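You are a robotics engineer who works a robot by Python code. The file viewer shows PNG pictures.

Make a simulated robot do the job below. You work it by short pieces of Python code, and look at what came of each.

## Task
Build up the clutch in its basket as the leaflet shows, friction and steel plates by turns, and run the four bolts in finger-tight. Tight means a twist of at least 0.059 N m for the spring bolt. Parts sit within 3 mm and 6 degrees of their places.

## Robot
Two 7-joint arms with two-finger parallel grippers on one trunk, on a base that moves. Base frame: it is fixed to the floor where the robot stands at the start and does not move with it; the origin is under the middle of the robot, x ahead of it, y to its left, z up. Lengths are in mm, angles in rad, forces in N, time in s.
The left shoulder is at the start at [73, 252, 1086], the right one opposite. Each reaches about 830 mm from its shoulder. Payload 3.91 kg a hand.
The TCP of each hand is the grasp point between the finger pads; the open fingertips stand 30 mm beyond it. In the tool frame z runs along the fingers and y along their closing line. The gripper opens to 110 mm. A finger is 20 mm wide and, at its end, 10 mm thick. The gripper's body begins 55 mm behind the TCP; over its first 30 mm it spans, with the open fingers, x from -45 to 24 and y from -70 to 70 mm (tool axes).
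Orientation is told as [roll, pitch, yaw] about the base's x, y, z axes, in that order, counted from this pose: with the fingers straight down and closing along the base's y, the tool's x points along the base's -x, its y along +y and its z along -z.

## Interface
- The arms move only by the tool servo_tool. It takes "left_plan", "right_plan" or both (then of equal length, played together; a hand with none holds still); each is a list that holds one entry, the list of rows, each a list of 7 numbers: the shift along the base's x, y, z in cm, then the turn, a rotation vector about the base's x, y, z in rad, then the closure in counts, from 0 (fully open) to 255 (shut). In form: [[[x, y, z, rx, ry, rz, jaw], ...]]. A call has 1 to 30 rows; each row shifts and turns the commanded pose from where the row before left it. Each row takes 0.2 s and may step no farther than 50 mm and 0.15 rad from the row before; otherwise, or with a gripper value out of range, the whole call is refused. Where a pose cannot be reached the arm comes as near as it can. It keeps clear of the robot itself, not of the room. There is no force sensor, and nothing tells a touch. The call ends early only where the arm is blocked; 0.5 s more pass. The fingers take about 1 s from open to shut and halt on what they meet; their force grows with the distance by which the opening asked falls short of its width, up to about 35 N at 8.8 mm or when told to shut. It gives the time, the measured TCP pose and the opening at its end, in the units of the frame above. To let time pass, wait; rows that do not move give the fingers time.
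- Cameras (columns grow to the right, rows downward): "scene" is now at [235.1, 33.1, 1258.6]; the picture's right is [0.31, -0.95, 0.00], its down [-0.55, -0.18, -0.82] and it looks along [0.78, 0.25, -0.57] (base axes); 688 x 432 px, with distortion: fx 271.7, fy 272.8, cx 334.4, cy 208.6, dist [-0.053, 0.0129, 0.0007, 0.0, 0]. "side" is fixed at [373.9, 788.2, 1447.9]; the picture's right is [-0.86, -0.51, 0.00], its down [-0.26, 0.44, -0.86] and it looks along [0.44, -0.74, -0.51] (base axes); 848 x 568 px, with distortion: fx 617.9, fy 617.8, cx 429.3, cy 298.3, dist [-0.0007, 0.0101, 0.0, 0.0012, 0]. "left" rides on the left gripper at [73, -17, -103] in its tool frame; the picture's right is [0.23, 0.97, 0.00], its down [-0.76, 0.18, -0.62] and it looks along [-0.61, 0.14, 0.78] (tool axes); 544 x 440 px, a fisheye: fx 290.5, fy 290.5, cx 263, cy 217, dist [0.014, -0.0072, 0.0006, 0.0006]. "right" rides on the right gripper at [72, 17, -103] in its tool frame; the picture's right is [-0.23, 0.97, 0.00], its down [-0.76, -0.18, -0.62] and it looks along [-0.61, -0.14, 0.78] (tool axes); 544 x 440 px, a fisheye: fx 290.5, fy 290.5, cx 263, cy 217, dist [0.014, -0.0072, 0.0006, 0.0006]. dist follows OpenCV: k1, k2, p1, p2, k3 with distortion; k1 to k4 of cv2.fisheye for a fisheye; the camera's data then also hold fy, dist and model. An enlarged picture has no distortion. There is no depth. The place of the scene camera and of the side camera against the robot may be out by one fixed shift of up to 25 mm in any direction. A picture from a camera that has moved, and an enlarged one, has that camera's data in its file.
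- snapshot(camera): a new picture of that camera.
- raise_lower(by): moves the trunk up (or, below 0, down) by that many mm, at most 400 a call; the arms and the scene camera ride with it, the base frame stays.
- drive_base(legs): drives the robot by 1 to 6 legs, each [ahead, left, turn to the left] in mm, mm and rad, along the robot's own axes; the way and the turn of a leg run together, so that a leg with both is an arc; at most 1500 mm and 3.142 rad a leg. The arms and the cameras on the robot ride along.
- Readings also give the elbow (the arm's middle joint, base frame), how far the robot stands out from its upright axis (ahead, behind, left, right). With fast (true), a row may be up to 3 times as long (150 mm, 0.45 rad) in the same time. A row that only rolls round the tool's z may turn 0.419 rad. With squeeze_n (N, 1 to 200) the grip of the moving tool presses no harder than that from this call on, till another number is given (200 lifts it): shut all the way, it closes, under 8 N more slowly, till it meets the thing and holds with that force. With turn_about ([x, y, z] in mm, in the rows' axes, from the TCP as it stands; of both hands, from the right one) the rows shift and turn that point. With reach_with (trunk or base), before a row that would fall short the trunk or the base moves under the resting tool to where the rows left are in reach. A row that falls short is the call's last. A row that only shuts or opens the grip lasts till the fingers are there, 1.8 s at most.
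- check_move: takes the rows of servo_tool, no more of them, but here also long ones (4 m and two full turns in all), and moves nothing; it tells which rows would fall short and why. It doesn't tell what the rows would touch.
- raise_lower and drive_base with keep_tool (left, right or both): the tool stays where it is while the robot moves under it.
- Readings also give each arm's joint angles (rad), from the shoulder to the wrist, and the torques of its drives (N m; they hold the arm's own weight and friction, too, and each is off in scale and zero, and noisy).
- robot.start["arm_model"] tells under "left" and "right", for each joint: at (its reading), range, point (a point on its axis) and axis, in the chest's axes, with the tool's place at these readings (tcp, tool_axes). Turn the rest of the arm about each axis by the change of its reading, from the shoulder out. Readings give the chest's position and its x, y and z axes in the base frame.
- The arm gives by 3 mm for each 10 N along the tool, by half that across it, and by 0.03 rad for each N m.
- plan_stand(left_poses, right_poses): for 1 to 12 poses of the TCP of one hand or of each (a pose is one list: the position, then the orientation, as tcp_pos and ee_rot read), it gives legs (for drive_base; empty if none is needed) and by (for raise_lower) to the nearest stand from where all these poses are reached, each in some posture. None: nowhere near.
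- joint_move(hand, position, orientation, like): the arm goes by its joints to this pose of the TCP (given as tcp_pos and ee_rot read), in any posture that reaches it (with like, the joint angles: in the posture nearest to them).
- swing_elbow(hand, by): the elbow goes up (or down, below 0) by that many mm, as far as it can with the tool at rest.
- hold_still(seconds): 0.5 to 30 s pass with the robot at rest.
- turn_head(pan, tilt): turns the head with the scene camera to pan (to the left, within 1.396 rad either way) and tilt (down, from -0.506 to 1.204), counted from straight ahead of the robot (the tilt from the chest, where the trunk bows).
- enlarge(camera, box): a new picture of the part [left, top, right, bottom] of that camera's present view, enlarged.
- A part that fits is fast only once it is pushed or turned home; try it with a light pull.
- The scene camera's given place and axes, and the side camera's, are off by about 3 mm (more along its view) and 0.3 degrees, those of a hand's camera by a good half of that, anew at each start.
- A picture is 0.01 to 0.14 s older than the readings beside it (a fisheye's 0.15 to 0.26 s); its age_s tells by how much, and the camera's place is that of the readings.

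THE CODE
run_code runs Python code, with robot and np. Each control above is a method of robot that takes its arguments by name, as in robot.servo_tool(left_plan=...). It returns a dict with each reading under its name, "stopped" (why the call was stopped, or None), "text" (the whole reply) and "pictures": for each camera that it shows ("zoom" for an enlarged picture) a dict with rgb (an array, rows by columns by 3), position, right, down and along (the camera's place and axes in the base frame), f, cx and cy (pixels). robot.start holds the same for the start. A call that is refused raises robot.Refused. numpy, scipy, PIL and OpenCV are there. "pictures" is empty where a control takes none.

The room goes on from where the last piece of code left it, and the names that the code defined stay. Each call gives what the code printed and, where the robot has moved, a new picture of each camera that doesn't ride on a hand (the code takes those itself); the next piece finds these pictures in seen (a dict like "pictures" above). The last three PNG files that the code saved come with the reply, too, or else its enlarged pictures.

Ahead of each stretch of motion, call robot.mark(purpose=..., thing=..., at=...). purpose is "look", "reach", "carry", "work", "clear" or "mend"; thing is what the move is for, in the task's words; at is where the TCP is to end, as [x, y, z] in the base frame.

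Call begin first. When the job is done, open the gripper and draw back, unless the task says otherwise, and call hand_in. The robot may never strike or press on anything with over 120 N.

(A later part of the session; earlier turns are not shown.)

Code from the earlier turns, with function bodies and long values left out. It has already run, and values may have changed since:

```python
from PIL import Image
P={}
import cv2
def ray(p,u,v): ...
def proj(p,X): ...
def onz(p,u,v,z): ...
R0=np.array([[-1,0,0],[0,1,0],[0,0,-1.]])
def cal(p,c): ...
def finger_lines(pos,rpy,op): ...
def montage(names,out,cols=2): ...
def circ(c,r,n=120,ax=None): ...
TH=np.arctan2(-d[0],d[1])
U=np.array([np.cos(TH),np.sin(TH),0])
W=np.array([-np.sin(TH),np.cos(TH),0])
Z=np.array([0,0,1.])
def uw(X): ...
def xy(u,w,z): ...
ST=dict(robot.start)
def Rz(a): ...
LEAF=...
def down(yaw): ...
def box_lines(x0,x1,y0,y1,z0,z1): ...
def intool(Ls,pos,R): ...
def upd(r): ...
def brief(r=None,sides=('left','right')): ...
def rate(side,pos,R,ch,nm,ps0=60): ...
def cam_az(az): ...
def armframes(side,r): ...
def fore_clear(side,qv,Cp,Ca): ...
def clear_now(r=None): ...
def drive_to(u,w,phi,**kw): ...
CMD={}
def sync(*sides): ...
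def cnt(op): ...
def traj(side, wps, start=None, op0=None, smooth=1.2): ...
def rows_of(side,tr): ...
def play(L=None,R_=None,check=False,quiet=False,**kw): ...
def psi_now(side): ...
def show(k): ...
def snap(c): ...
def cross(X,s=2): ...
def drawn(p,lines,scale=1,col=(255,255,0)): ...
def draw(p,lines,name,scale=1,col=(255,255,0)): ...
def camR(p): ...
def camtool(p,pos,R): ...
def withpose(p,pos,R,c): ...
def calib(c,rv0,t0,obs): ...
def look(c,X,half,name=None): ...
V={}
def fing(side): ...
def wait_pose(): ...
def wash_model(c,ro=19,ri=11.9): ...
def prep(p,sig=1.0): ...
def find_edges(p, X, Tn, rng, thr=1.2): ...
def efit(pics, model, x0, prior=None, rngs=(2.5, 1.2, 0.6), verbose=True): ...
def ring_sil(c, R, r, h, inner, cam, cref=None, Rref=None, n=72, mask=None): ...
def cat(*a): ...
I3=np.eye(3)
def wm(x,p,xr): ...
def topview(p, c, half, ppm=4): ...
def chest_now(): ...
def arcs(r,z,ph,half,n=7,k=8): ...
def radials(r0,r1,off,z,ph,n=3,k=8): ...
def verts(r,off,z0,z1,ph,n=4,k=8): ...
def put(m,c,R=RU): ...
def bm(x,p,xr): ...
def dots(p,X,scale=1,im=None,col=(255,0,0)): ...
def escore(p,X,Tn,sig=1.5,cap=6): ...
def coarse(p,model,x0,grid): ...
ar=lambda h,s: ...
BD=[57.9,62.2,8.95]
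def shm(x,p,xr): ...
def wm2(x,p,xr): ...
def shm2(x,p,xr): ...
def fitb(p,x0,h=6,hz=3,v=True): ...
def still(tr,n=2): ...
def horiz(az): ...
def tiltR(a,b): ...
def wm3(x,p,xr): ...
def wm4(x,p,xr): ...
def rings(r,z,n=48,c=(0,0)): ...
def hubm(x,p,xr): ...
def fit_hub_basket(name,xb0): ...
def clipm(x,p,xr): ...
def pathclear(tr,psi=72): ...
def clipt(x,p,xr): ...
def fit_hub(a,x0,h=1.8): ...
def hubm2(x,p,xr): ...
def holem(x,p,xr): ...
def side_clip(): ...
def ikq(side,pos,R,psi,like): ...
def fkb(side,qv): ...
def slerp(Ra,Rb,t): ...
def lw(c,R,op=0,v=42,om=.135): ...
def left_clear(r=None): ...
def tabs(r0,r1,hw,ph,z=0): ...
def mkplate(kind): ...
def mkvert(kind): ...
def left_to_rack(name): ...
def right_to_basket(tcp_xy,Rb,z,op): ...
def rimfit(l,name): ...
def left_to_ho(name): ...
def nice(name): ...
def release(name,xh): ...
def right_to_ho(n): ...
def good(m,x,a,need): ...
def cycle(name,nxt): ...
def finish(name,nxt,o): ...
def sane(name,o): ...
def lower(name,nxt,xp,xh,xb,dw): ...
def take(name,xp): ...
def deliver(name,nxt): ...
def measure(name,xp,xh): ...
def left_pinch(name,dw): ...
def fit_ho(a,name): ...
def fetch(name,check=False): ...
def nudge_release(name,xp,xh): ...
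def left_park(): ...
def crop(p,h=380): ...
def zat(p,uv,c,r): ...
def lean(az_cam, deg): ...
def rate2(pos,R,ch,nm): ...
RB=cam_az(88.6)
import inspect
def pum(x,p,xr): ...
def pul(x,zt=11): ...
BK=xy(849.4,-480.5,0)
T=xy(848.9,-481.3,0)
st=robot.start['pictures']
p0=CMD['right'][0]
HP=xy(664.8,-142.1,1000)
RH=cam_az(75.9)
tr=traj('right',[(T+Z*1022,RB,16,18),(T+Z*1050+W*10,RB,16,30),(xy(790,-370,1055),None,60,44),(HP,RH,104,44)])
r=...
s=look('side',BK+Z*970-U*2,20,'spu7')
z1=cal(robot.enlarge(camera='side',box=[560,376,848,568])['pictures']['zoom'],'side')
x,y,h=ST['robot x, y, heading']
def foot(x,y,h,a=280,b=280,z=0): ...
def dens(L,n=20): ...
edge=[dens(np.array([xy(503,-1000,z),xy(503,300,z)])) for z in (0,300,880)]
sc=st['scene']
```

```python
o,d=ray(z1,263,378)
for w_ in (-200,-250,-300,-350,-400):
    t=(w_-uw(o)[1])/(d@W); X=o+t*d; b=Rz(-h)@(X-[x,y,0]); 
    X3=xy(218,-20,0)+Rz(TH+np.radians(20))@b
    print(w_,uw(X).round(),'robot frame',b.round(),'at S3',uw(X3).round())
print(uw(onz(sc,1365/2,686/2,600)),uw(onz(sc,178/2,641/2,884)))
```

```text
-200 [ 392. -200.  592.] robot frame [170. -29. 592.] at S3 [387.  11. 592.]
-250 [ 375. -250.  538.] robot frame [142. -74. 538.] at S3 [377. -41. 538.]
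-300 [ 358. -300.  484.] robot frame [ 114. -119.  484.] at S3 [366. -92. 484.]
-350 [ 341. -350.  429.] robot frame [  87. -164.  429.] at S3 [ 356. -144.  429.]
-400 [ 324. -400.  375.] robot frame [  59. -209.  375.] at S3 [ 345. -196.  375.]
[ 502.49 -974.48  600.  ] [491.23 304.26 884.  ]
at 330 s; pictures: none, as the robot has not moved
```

```python
PP=xy(651.2,101.8,0)
robot.mark(purpose='reach',thing='pressure plate',at=[float(v) for v in PP+Z*1000])
x0,y0,h0=ST['robot x, y, heading']; old={k:CMD[k] for k in CMD}
r=drive_to(218,-20,20); print(r['stopped'])
x1,y1,h1=ST['robot x, y, heading']
for k in CMD:
    p_,R_=old[k]; Q=Rz(h1-h0); CMD[k]=(Q@(p_-[x0,y0,0])+[x1,y1,0],Q@R_)
show('right'); show('left')
a=look('right',PP+Z*896,65,'rpp'); s=look('side',PP+Z*896,55,'spp')
montage([drawn(a,[circ(PP+Z*892,54),circ(PP+Z*896,48)]),drawn(s,[circ(PP+Z*892,54),circ(PP+Z*896,48)]+fing('right'))],'o1.png')
```

```text
now at [211.82 -21.56] 20.0
None
right t 331.9 uw [ 648.89  103.26 1003.1 ] err [4.1  2.23 3.1 ] rot err(deg) [0.36 0.07 0.13] open 103.5 psi 62 q [2.023, 0.216, -2.059, 1.609, -1.314, 1.136, 0.175] leaf 292
left t 331.9 uw [ 541.18  434.57 1089.4 ] err [ 3.33  2.18 -0.6 ] rot err(deg) [ 0.12 -0.02 -0.31] open 60.0 psi 93 q [1.443, 1.332, -1.281, 2.255, -2.201, 1.012, -2.307]
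at 332 s; pictures: scene, side, o1.png
```

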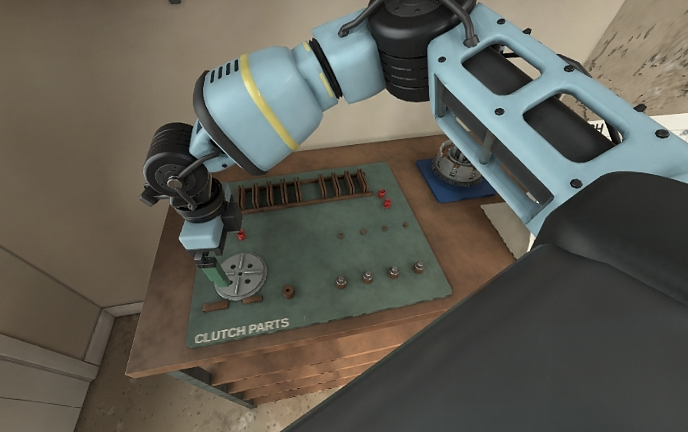

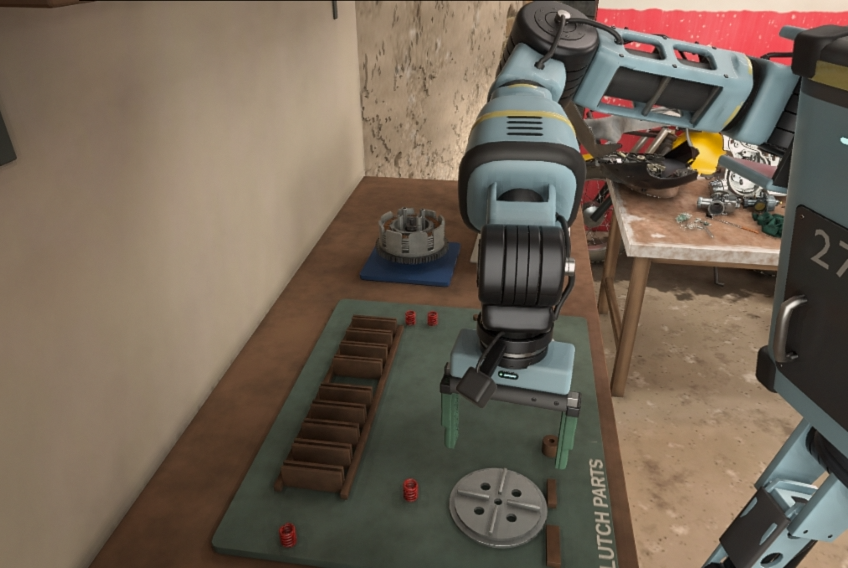

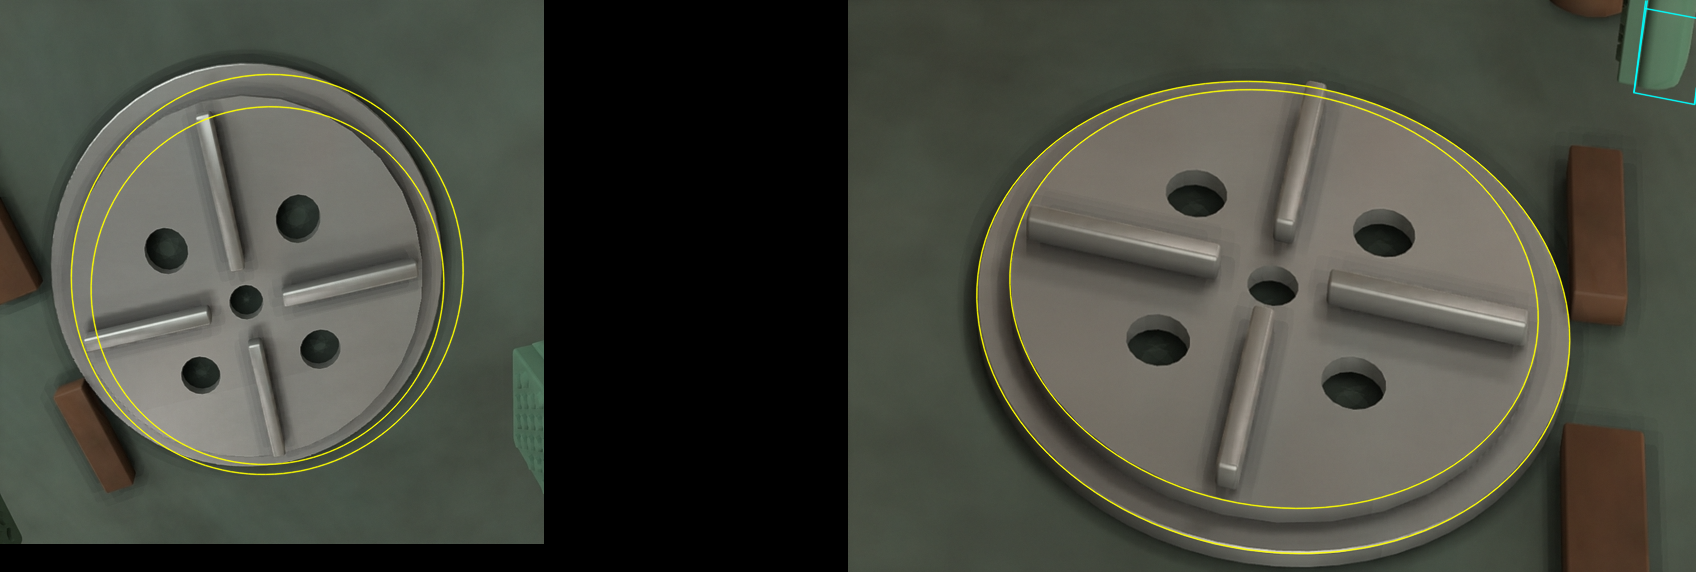

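```python
def ppm(x,p,xr):
    # u,w,z(top of boss),phase deg,hole r,centre r,pitch r,tilt u,tilt w
    c=xy(*x[:3]); R=tiltR(x[7],x[8]) if len(x)>7 else I3; out=[]
    for k in range(4):
        an=TH+np.radians(x[3]+90*k); out.append(ring_sil(c+R@np.array([np.cos(an),np.sin(an),0])*x[6],R,x[4],0,False,p['position'],n=36))
    out.append(ring_sil(c,R,x[5],0,False,p['position'],n=36))
    return cat(*out)
xs=efit([s],ppm,[651.2,101.8,896,-52,5.7,4.5,25],prior=[3,3,0.01,5,1,1,1],rngs=(1.5,0.8,0.4)); print(xs)
c0=uw(onz(a,246,301,896)); print(c0)
xa=efit([a],ppm,[c0[0],c0[1],896,-52,xs[4],xs[5],xs[6]],prior=[3,3,6,5,.3,.3,.001],rngs=(2,1,0.5)); print(xa)
def ppl(x,ribs=True):
    c=xy(*x[:3]); L=[circ(c,x[5]),circ(c,48),circ(c-Z*4,54)]
    for k in range(4):
        an=TH+np.radians(x[3]+90*k); L.append(circ(c+np.array([np.cos(an),np.sin(an),0])*x[6],x[4]))
        Q=Rz(an+np.pi/4)
        if ribs:
            for hz in (0,5): L.append((np.array([[10.5,-2,hz],[45.5,-2,hz],[45.5,2,hz],[10.5,2,hz],[10.5,-2,hz]])@Q.T+c,(255,0,0)))
    return L
montage([drawn(a,ppl(xa)),drawn(s,ppl(xs))],'o1.png')
```

```text
   fit side pts 180 found 180 inl 179 med 0.01
[651.15 101.57 896.   -52.24   5.69   4.6   25.04]
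[646.84 106.29 896.  ]
   fit right pts 180 found 178 inl 168 med 0.03
[646.56 105.55 894.38 -52.13   5.65   4.55  25.04]
at 332 s; pictures: o1.png
```

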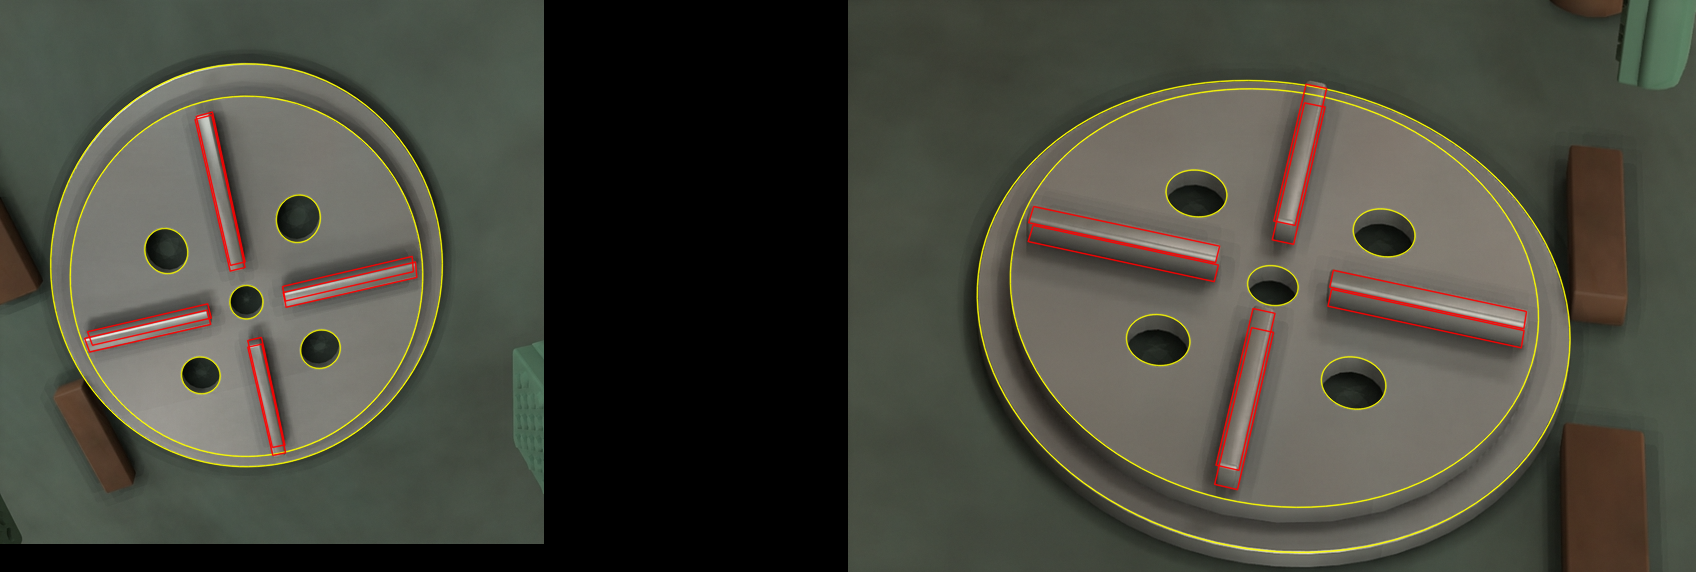

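```python
s2=look('side',xy(592,105,893),32,'sblk'); a2=look('right',xy(587,109,891),55,'rblk')
Rg=cam_az(82.8)
fl=[(L,(0,255,255)) for L in intool([l@R0 for l in finger_lines(np.zeros(3),[0,0,0],99)],xy(651.15,101.57,927),Rg)]
montage([drawn(s2,fl),a2['rgb']],'o1.png')
for nm,(u_,v_) in {'b2 corner':(714,428),'b2 corner r':(795,433),'b1 near top l':(725,293),'b1 near bot l':(727,321),'b1 near top r':(778,296)}.items():
    print(nm,[uw(onz(s,u_,v_,z)).round(1) for z in (889,895,897)])
```

```text
b2 corner [array([598.5, 120.1, 889. ]), array([599.1, 125.1, 895. ]), array([599.3, 126.8, 897. ])]
b2 corner r [array([584.2, 119.1, 889. ]), array([585. , 124.2, 895. ]), array([585.3, 125.8, 897. ])]
b1 near top l [array([596. ,  89.3, 889. ]), array([596.7,  94.6, 895. ]), array([596.9,  96.4, 897. ])]
b1 near bot l [array([595.8,  95.8, 889. ]), array([596.4, 101.1, 895. ]), array([596.6, 102.8, 897. ])]
b1 near top r [array([586.4,  88.6, 889. ]), array([587.1,  94. , 895. ]), array([587.4,  95.7, 897. ])]
at 332 s; pictures: o1.png
```

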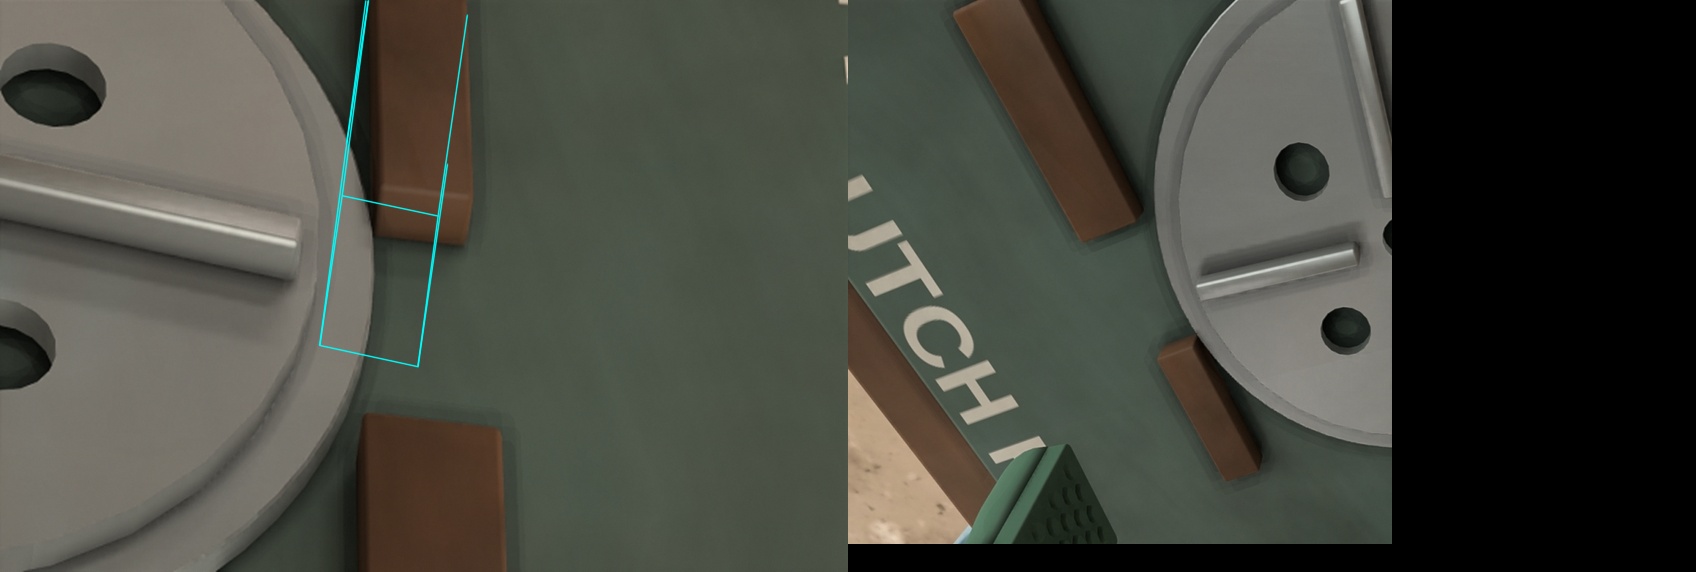

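```python
G=xy(646.6,104.5,0); Rg=cam_az(82.85)
r=play(R_=still(traj('right',[(G+Z*965,Rg,99,30),(G+Z*934,Rg,99,18)]),2))
a=look('right',G+Z*896,60,'rpp2'); s=look('side',PP+Z*900,50,'spp2')
xa=coarse(a,ppm,xa,{0:np.arange(-3,3.1,1),1:np.arange(-4,4.1,1)})
xa=efit([a],ppm,xa,prior=[3,3,6,5,.3,.3,.001],rngs=(1.5,1,0.5)); print(xa)
montage([drawn(a,ppl(xa)+fing('right')),drawn(s,fing('right'))],'o1.png')
```

```text
right t 333.3 uw [651.5  102.52 936.9 ] err [ 4.9  -1.98  2.9 ] rot err(deg) [0.36 0.07 0.35] open 99.2 psi 62 q [1.901, 0.175, -2.115, 1.539, -1.403, 1.054, 0.183] leaf 286
   fit right pts 180 found 180 inl 177 med 0.03
[647.5  103.31 894.35 -52.53   5.66   4.55  25.04]
at 333 s; pictures: scene, side, o1.png
```

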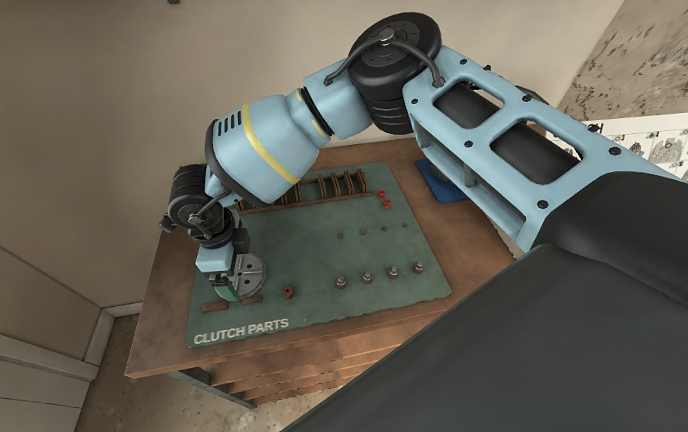

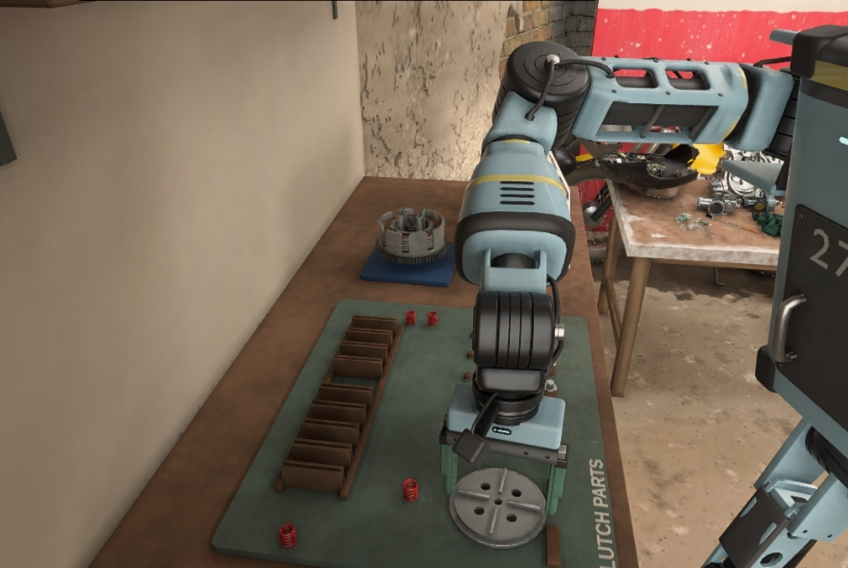

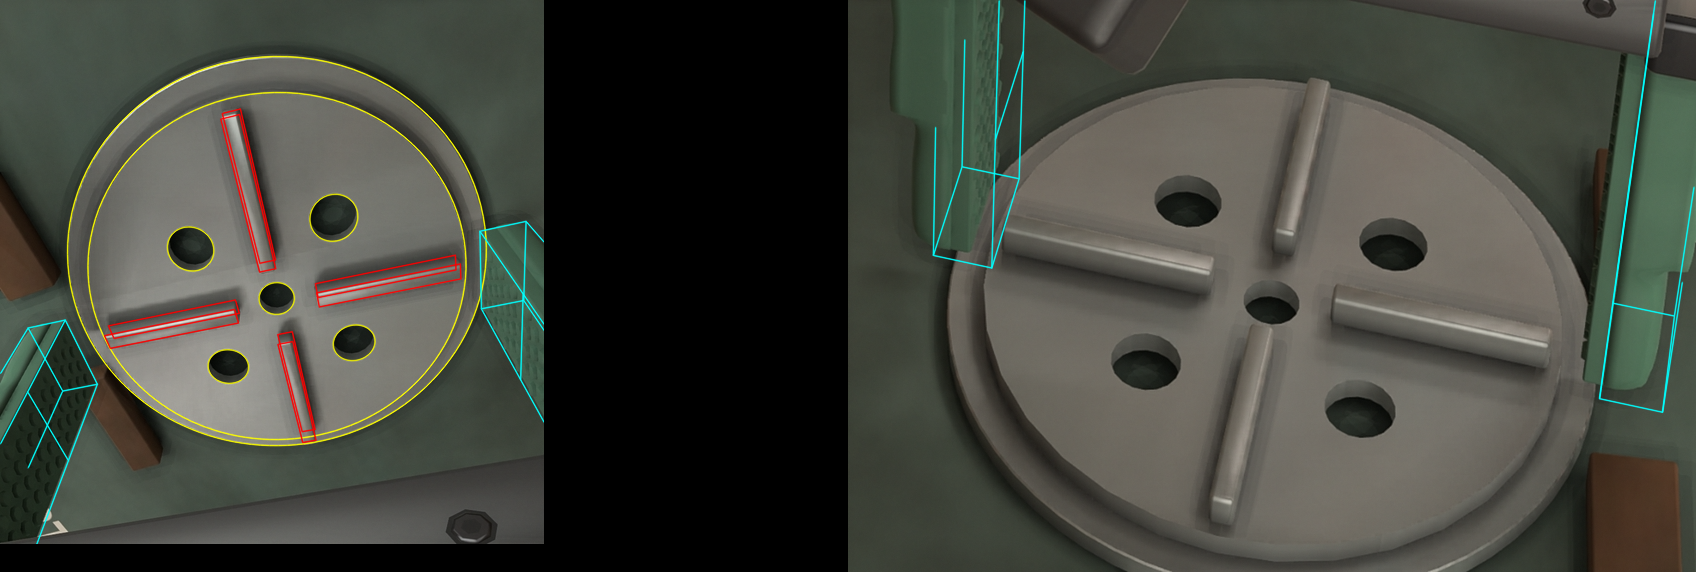

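```python
G=xy(647.5,103.3,0); Rg=cam_az(82.5)
tr=still(traj('right',[(G+Z*925.3,Rg,99,6)]),1)+[(G+Z*925.3,Rg,0)]
r=play(R_=still(tr,1),squeeze_n=30)
a=look('right',G+Z*896,60,'rpp3'); s=look('side',PP+Z*900,50,'spp3')
xa=efit([a],ppm,[*xa[:7],0,0],prior=[3,3,6,5,.3,.3,.001,2,2],rngs=(1.5,1,0.5)); print(xa)
montage([drawn(a,ppl(xa)+fing('right')),s['rgb']],'o1.png')
```

```text
right t 335.1 uw [651.74 104.15 928.7 ] err [4.24 0.85 3.4 ] rot err(deg) [0.3  0.08 0.24] open 91.3 psi 62 q [1.887, 0.171, -2.122, 1.527, -1.414, 1.044, 0.188] leaf 286
   fit right pts 180 found 85 inl 56 med 0.13
[647.67 103.52 895.21 -50.97   5.2    4.43  25.04  -5.07  -3.98]
at 335 s; pictures: scene, side, o1.png
```

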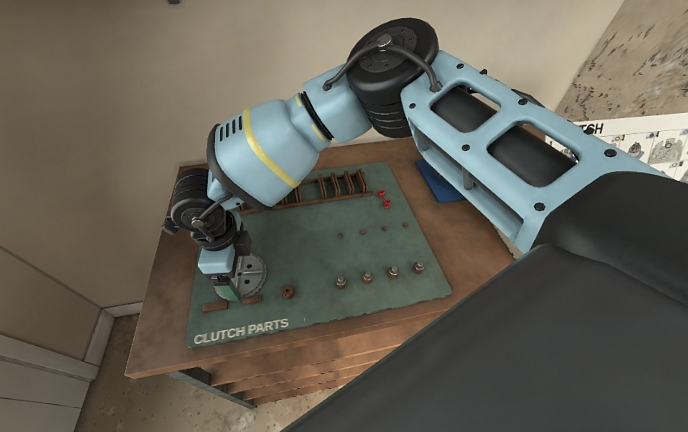

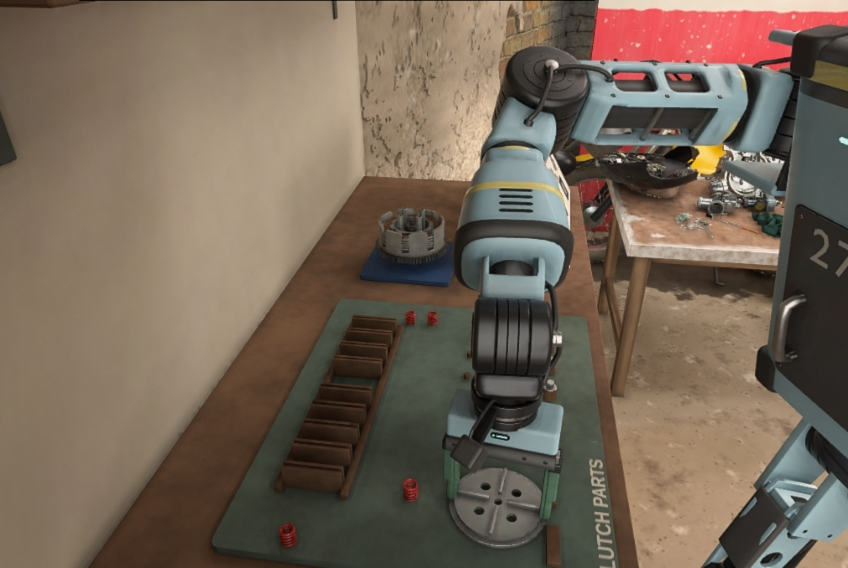

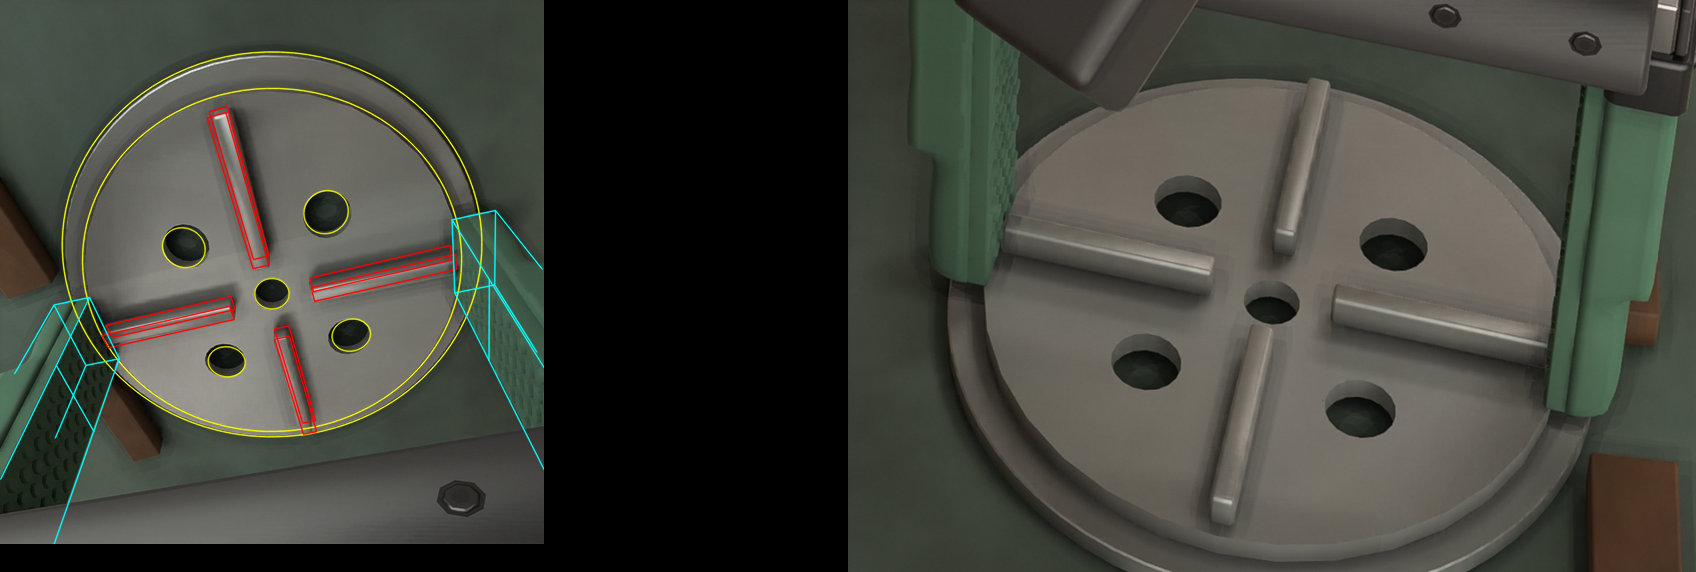

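```python
x_=coarse(a,ppm,[647.5,103.3,894.35,-52.5,5.66,4.55,25.04],{0:np.arange(-2,2.1,.5),1:np.arange(-3,3.1,.5)}); print(x_)
xa=efit([a],ppm,x_,prior=[3,3,6,5,.1,.1,.001],rngs=(1.0,0.7,0.5)); print(xa)
d_=Rz(TH+np.radians(-7.3))@np.array([1.,0,0])
s1=look('side',PP+d_*46+Z*899,12); s2=look('side',PP-d_*46+Z*899,12)
a1=look('right',G+d_*46+Z*897,15); a2=look('right',G-d_*46+Z*897,15)
montage([s1['rgb'],s2['rgb'],drawn(a1,ppl(xa)),drawn(a2,ppl(xa))],'o1.png')
```

```text
[647.5  102.8  894.35 -52.5    5.66   4.55  25.04]
   fit right pts 180 found 180 inl 177 med 0.03
[647.37 102.72 893.83 -52.36   5.65   4.55  25.04]
at 335 s; pictures: o1.png
```

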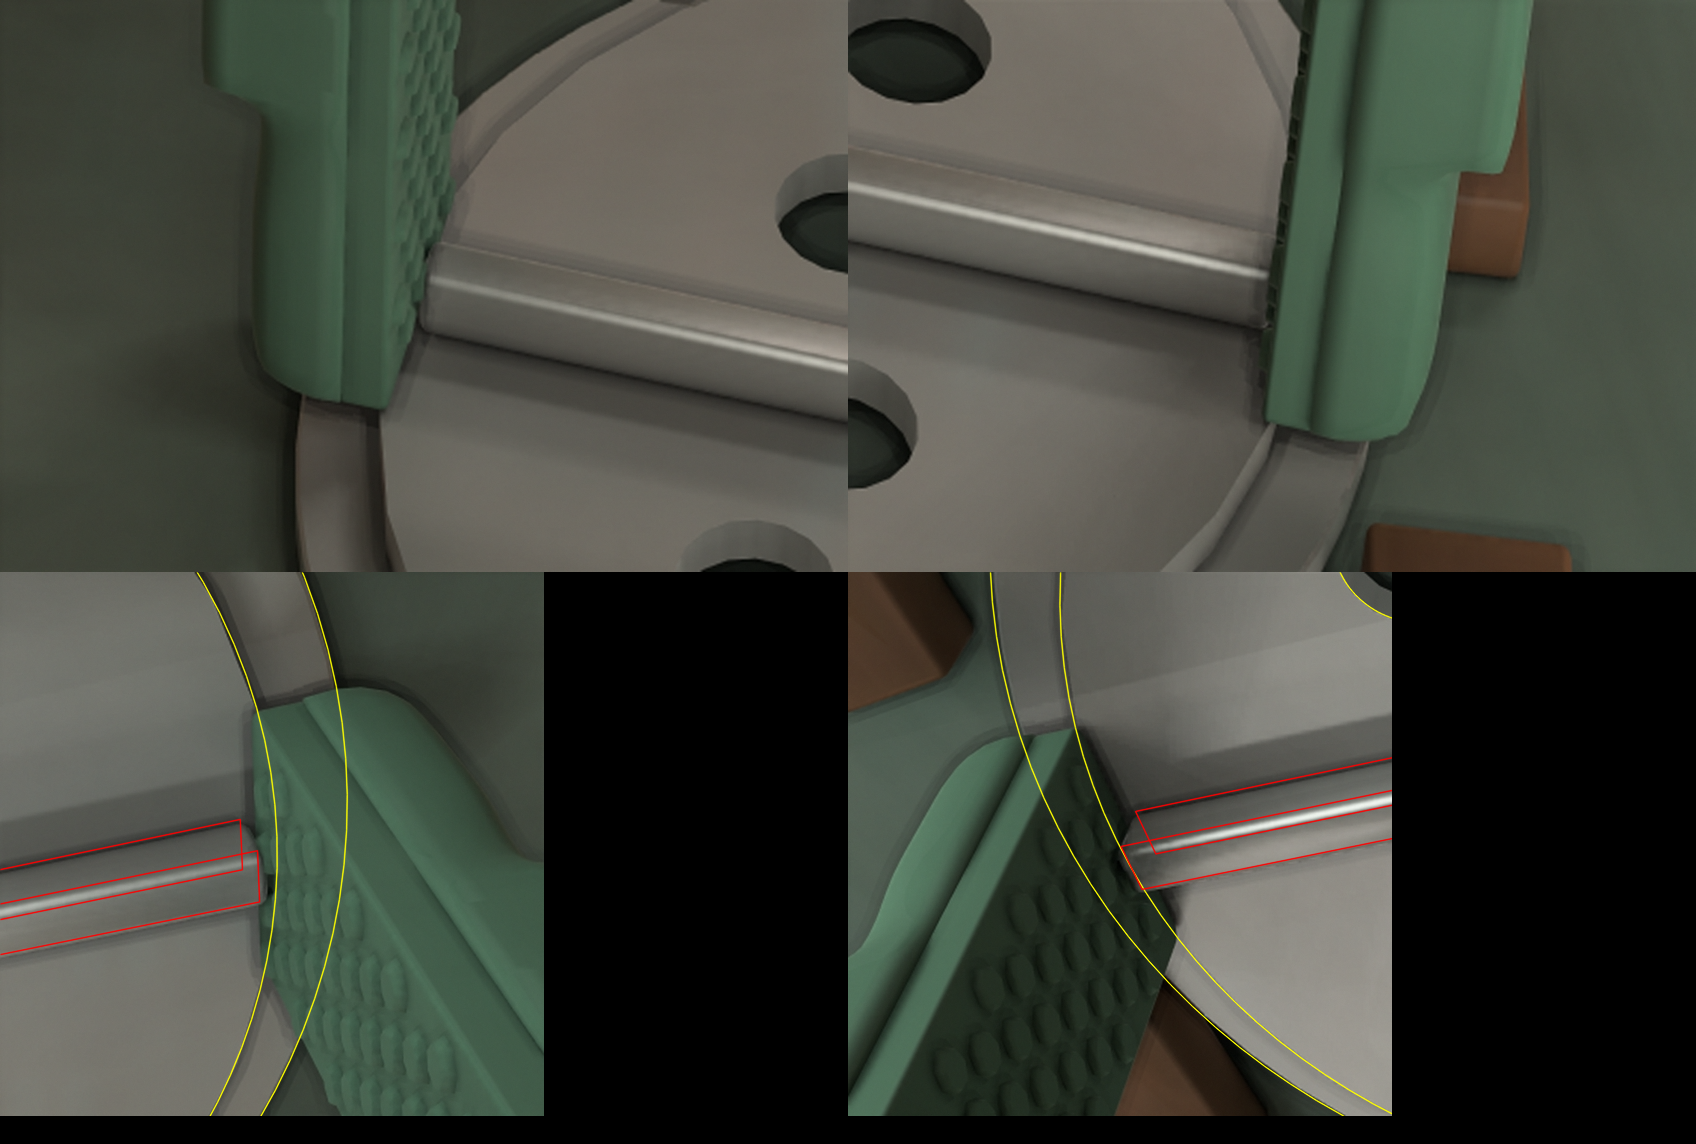

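```python
BK3=xy(844.7,-481.4,0); Rp=cam_az(88.5)
tr=traj('right',[(G+Z*945,Rg,0,10),(G+Z*990-W*25,Rg,0,28),(xy(790,-300,1048),Rp,0,40),(BK3+Z*1045,Rp,0,34),(BK3+Z*1028,Rp,0,14)])
print(len(tr)); 
for ps in (62,68,74): print(ps,pathclear(tr,ps))
play(R_=tr,check=True)
for z_ in (1028,996): rate2(BK3+Z*(z_+3)+U*4,Rp,chest_now(),z_)
```

```text
23
62 [(288, 536), (286, 531), (265, 496), (219, 426), (186, 355), (172, 285), (159, 219), (126, 163), (99, 121), (79, 78), (69, 64), (56, 63)]
68 [(274, 536), (271, 531), (247, 496), (197, 426), (162, 355), (149, 285), (142, 219), (115, 163), (89, 121), (71, 78), (62, 64), (50, 63)]
74 [(261, 536), (257, 531), (230, 496), (177, 426), (139, 355), (126, 285), (124, 219), (104, 163), (79, 121), (62, 78), (55, 64), (43, 63)]
check 23 rows: every row is in reach
   1028 D 579 [(65, 55), (70, 50), (75, 44), (80, 37), (90, 24)] [array([ 2.17,  1.22, -2.28,  1.09, -1.29,  1.35, -1.41])]
   996 D 581 [(60, 36), (65, 31), (70, 25), (75, 19), (80, 12), (90, 0)] [array([ 2.02,  1.23, -2.16,  1.07, -1.32,  1.31, -1.41])]
at 335 s; pictures: scene, side
```

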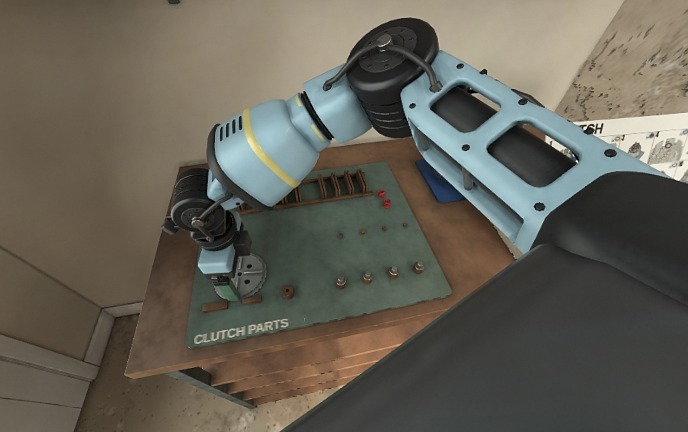

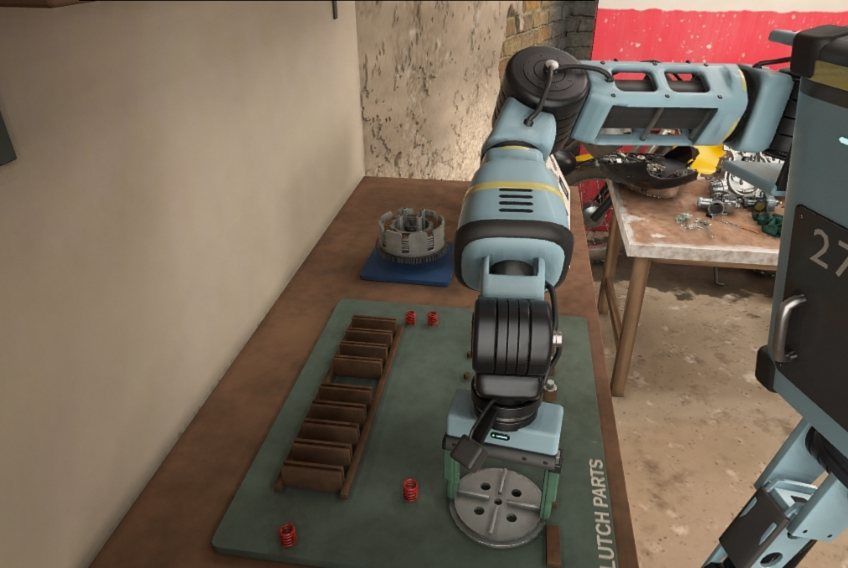

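```python
robot.mark(purpose='carry',thing='pressure plate',at=[float(v) for v in BK3+Z*995])
r=play(R_=still(tr,2))
a=look('right',BK3+Z*985,72,'rpp4'); s=look('side',BK+Z*980-U*2,45,'spp4')
montage([drawn(a,fing('right')),s['rgb']],'o1.png')
```

```text
right t 340.6 uw [ 849.66 -481.38 1028.6 ] err [4.96 0.02 0.6 ] rot err(deg) [0.35 0.11 0.02] open 91.3 psi 74 q [2.065, 1.237, -2.11, 1.068, -1.354, 1.395, -1.408] leaf 45
at 341 s; pictures: scene, side, o1.png
```

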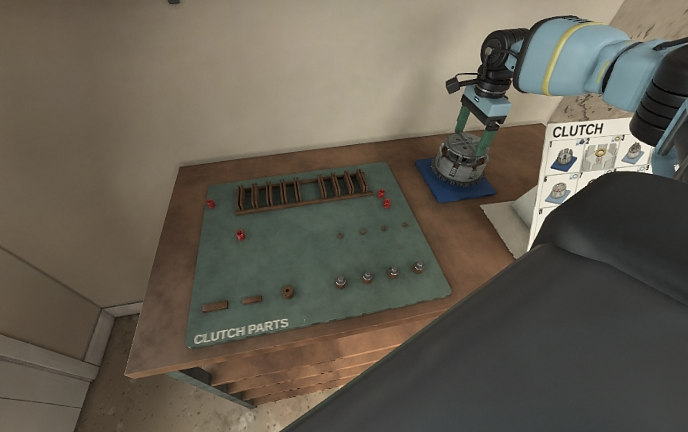

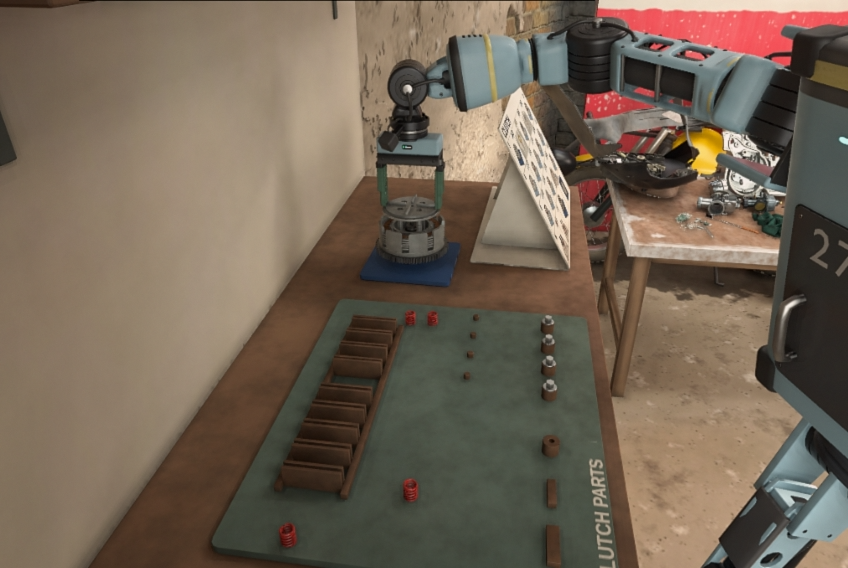

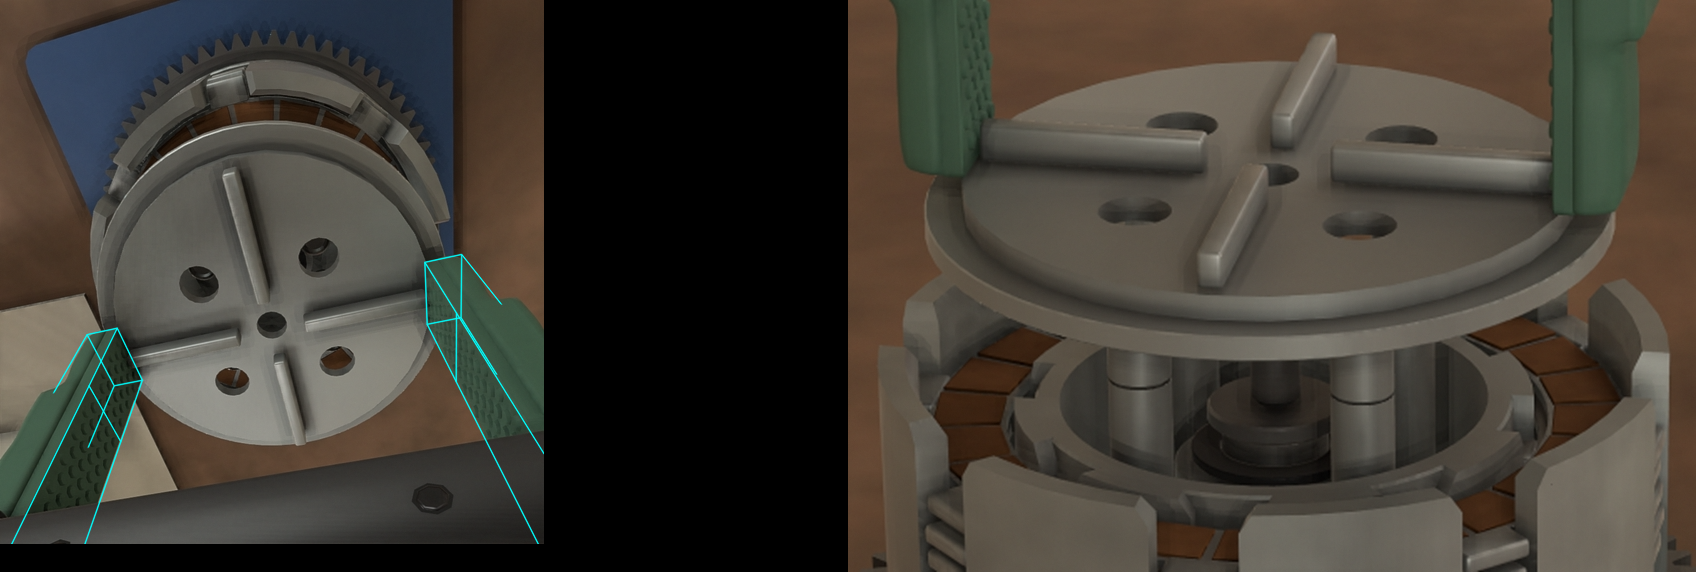

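```python
print(LEAF.shape, uw(LEAF[0]))
LC=xy(695,-494,1147)
c1=look('scene',LC+Z*60,150); s1=look('side',LC+Z*60,150)
S_,E_,W_,_=armframes('right',ST); print(uw(S_),uw(E_),uw(W_))
ax=(W_-E_)/np.linalg.norm(W_-E_); e1=np.cross(ax,Z); e1/=np.linalg.norm(e1); e2=np.cross(ax,e1)
L=[dens(np.array([E_,W_]))]+[circ(E_+t*(W_-E_),60,ax=(e1,e2)) for t in (0.2,0.4,0.6,0.8)]+[(circ(LC,2),(255,0,0))]
t=np.clip((LC-E_)@ax,0,400); print('t',t/np.linalg.norm(W_-E_),'dist to axis',np.linalg.norm(E_+t*ax-LC),uw(E_+t*ax))
montage([drawn(c1,L),drawn(s1,L)],'o1.png')
```

```text
(65, 3) [ 695. -494. 1147.]
[ 317.58 -252.62 1245.01] [ 546.8  -494.87 1269.01] [ 851.19 -482.71 1220.48]
t 0.536404632933178 dist to axis 97.31916602475849 [ 710.08 -488.35 1242.98]
at 341 s; pictures: o1.png
```

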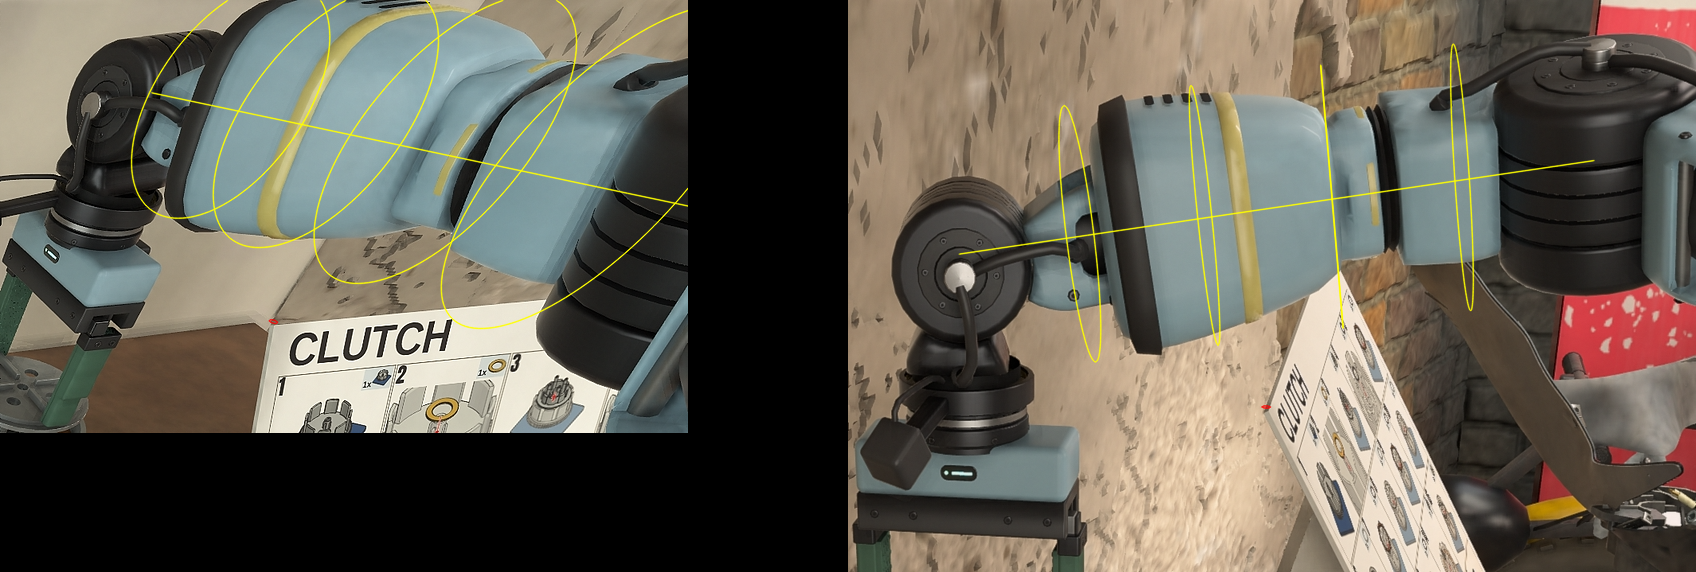

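```python
x0=[844.7-.13,-481.4-.58,1028-31.5,-46.36,5.65,4.55,25.04]
x_=coarse(a,ppm,x0,{0:ar(2,.5),1:ar(2,.5)})
xa=efit([a],ppm,[*x_,0,0],prior=[3,3,6,5,.05,.05,.001,2,2],rngs=(1.0,0.7,0.5)); print('plate hand',xa)
x_=coarse(s,ppm,[847.3,-479.5,998,-46.36,5.69,4.6,25.04],{0:ar(3,.5),2:ar(4,.5)})
xs=efit([s],ppm,x_,prior=[3,.001,6,5,.05,.05,.001],rngs=(1.0,0.7,0.5)); print('plate side',xs)
def bmf(x,p,xr):
    X,T=bm(x,p,xr); Xr,_=bm(xr,p,xr); c=xy(*xa[:3])-Z*4; o=p['position']; t=(c[2]-o[2])/(Xr[:,2]-o[2]); Y=o+(Xr-o)*t[:,None]
    m=(np.linalg.norm((Y-c)[:,:2],axis=1)>55.5)&((Xr-xy(*xr[:3]))@W<15); return X[m],T[m]
x1=coarse(a,bmf,np.r_[844.7,-481.4,968,-1.5,BD],{0:ar(5,.7),1:ar(5,.7)})
xb=efit([a],bmf,x1,prior=[5,5,1.5,1,.002,.002,.002],rngs=(1.2,.7,.5)); print('basket hand',xb)
Xb,_=bm(xb,a,xb)
im=drawn(a,ppl(xa,False),scale=2)
for q in (proj(a,Xb)+.5)*2-.5: cv2.circle(im,(int(q[0]),int(q[1])),1,(255,0,0),-1)
montage([im,drawn(s,ppl(xs,False))],'o1.png')
```

```text
fit right pts 180 found 85 inl 59 med 0.07
plate hand [ 844.34 -483.03  994.39  -45.11    5.65    4.56   25.04   -2.89   -2.81]
   fit side pts 180 found 154 inl 141 med 0.04
plate side [ 847.39 -479.5   999.2   -46.35    5.64    4.56   25.04]
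   fit right pts 7 found 7 inl 6 med 0.05
basket hand [ 844.84 -482.22  967.59   -1.56   57.9    62.2     8.95]
at 341 s; pictures: none, as the robot has not moved
```

```python
def fitpp(a,x0,v=True):
    x_=coarse(a,ppm,x0,{0:ar(1.5,.5),1:ar(2.5,.5),2:ar(1.5,1.5)})
    x_=efit([a],ppm,x_,prior=[3,3,6,5,.05,.05,.001],rngs=(1.0,0.7,0.5),verbose=v)
    return efit([a],ppm,[*x_,0,0],prior=[3,3,6,5,.05,.05,.001,2,2],rngs=(0.7,0.5),verbose=v)
xa=fitpp(a,x0); print('plate hand',xa)
def bmf(x,p,xr):
    X,T=bm(x,p,xr); Xr,_=bm(xr,p,xr); c=xy(*xa[:3])-Z*4; o=p['position']; t=(c[2]-o[2])/(Xr[:,2]-o[2]); Y=o+(Xr-o)*t[:,None]
    m=(np.linalg.norm((Y-c)[:,:2],axis=1)>55.5)&((Xr-xy(*xr[:3]))@W>12); return X[m],T[m]
x1=coarse(a,bmf,np.r_[844.7,-481.4,968,-1.5,BD],{0:ar(5,.7),1:ar(5,.7)})
xb=efit([a],bmf,x1,prior=[5,5,1.5,1,.002,.002,.002],rngs=(1.2,.7,.5)); print('basket hand',xb)
Xb,_=bmf(xb,a,xb)
im=drawn(a,ppl(xa,False),scale=1.5)
for q in (proj(a,Xb)+.5)*1.5-.5: cv2.circle(im,(int(q[0]),int(q[1])),1,(255,0,0),-1)
montage([im,drawn(s,ppl(xs,False))],'o1.png')
```

```text
   fit right pts 180 found 179 inl 174 med 0.03
   fit right pts 180 found 91 inl 57 med 0.06
plate hand [ 844.39 -482.78  994.92  -47.23    5.64    4.53   25.04   -2.69    1.55]
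   fit right pts 63 found 61 inl 59 med 0.04
basket hand [ 844.52 -481.28  967.82   -1.43   57.9    62.2     8.95]
at 341 s; pictures: o1.png
```

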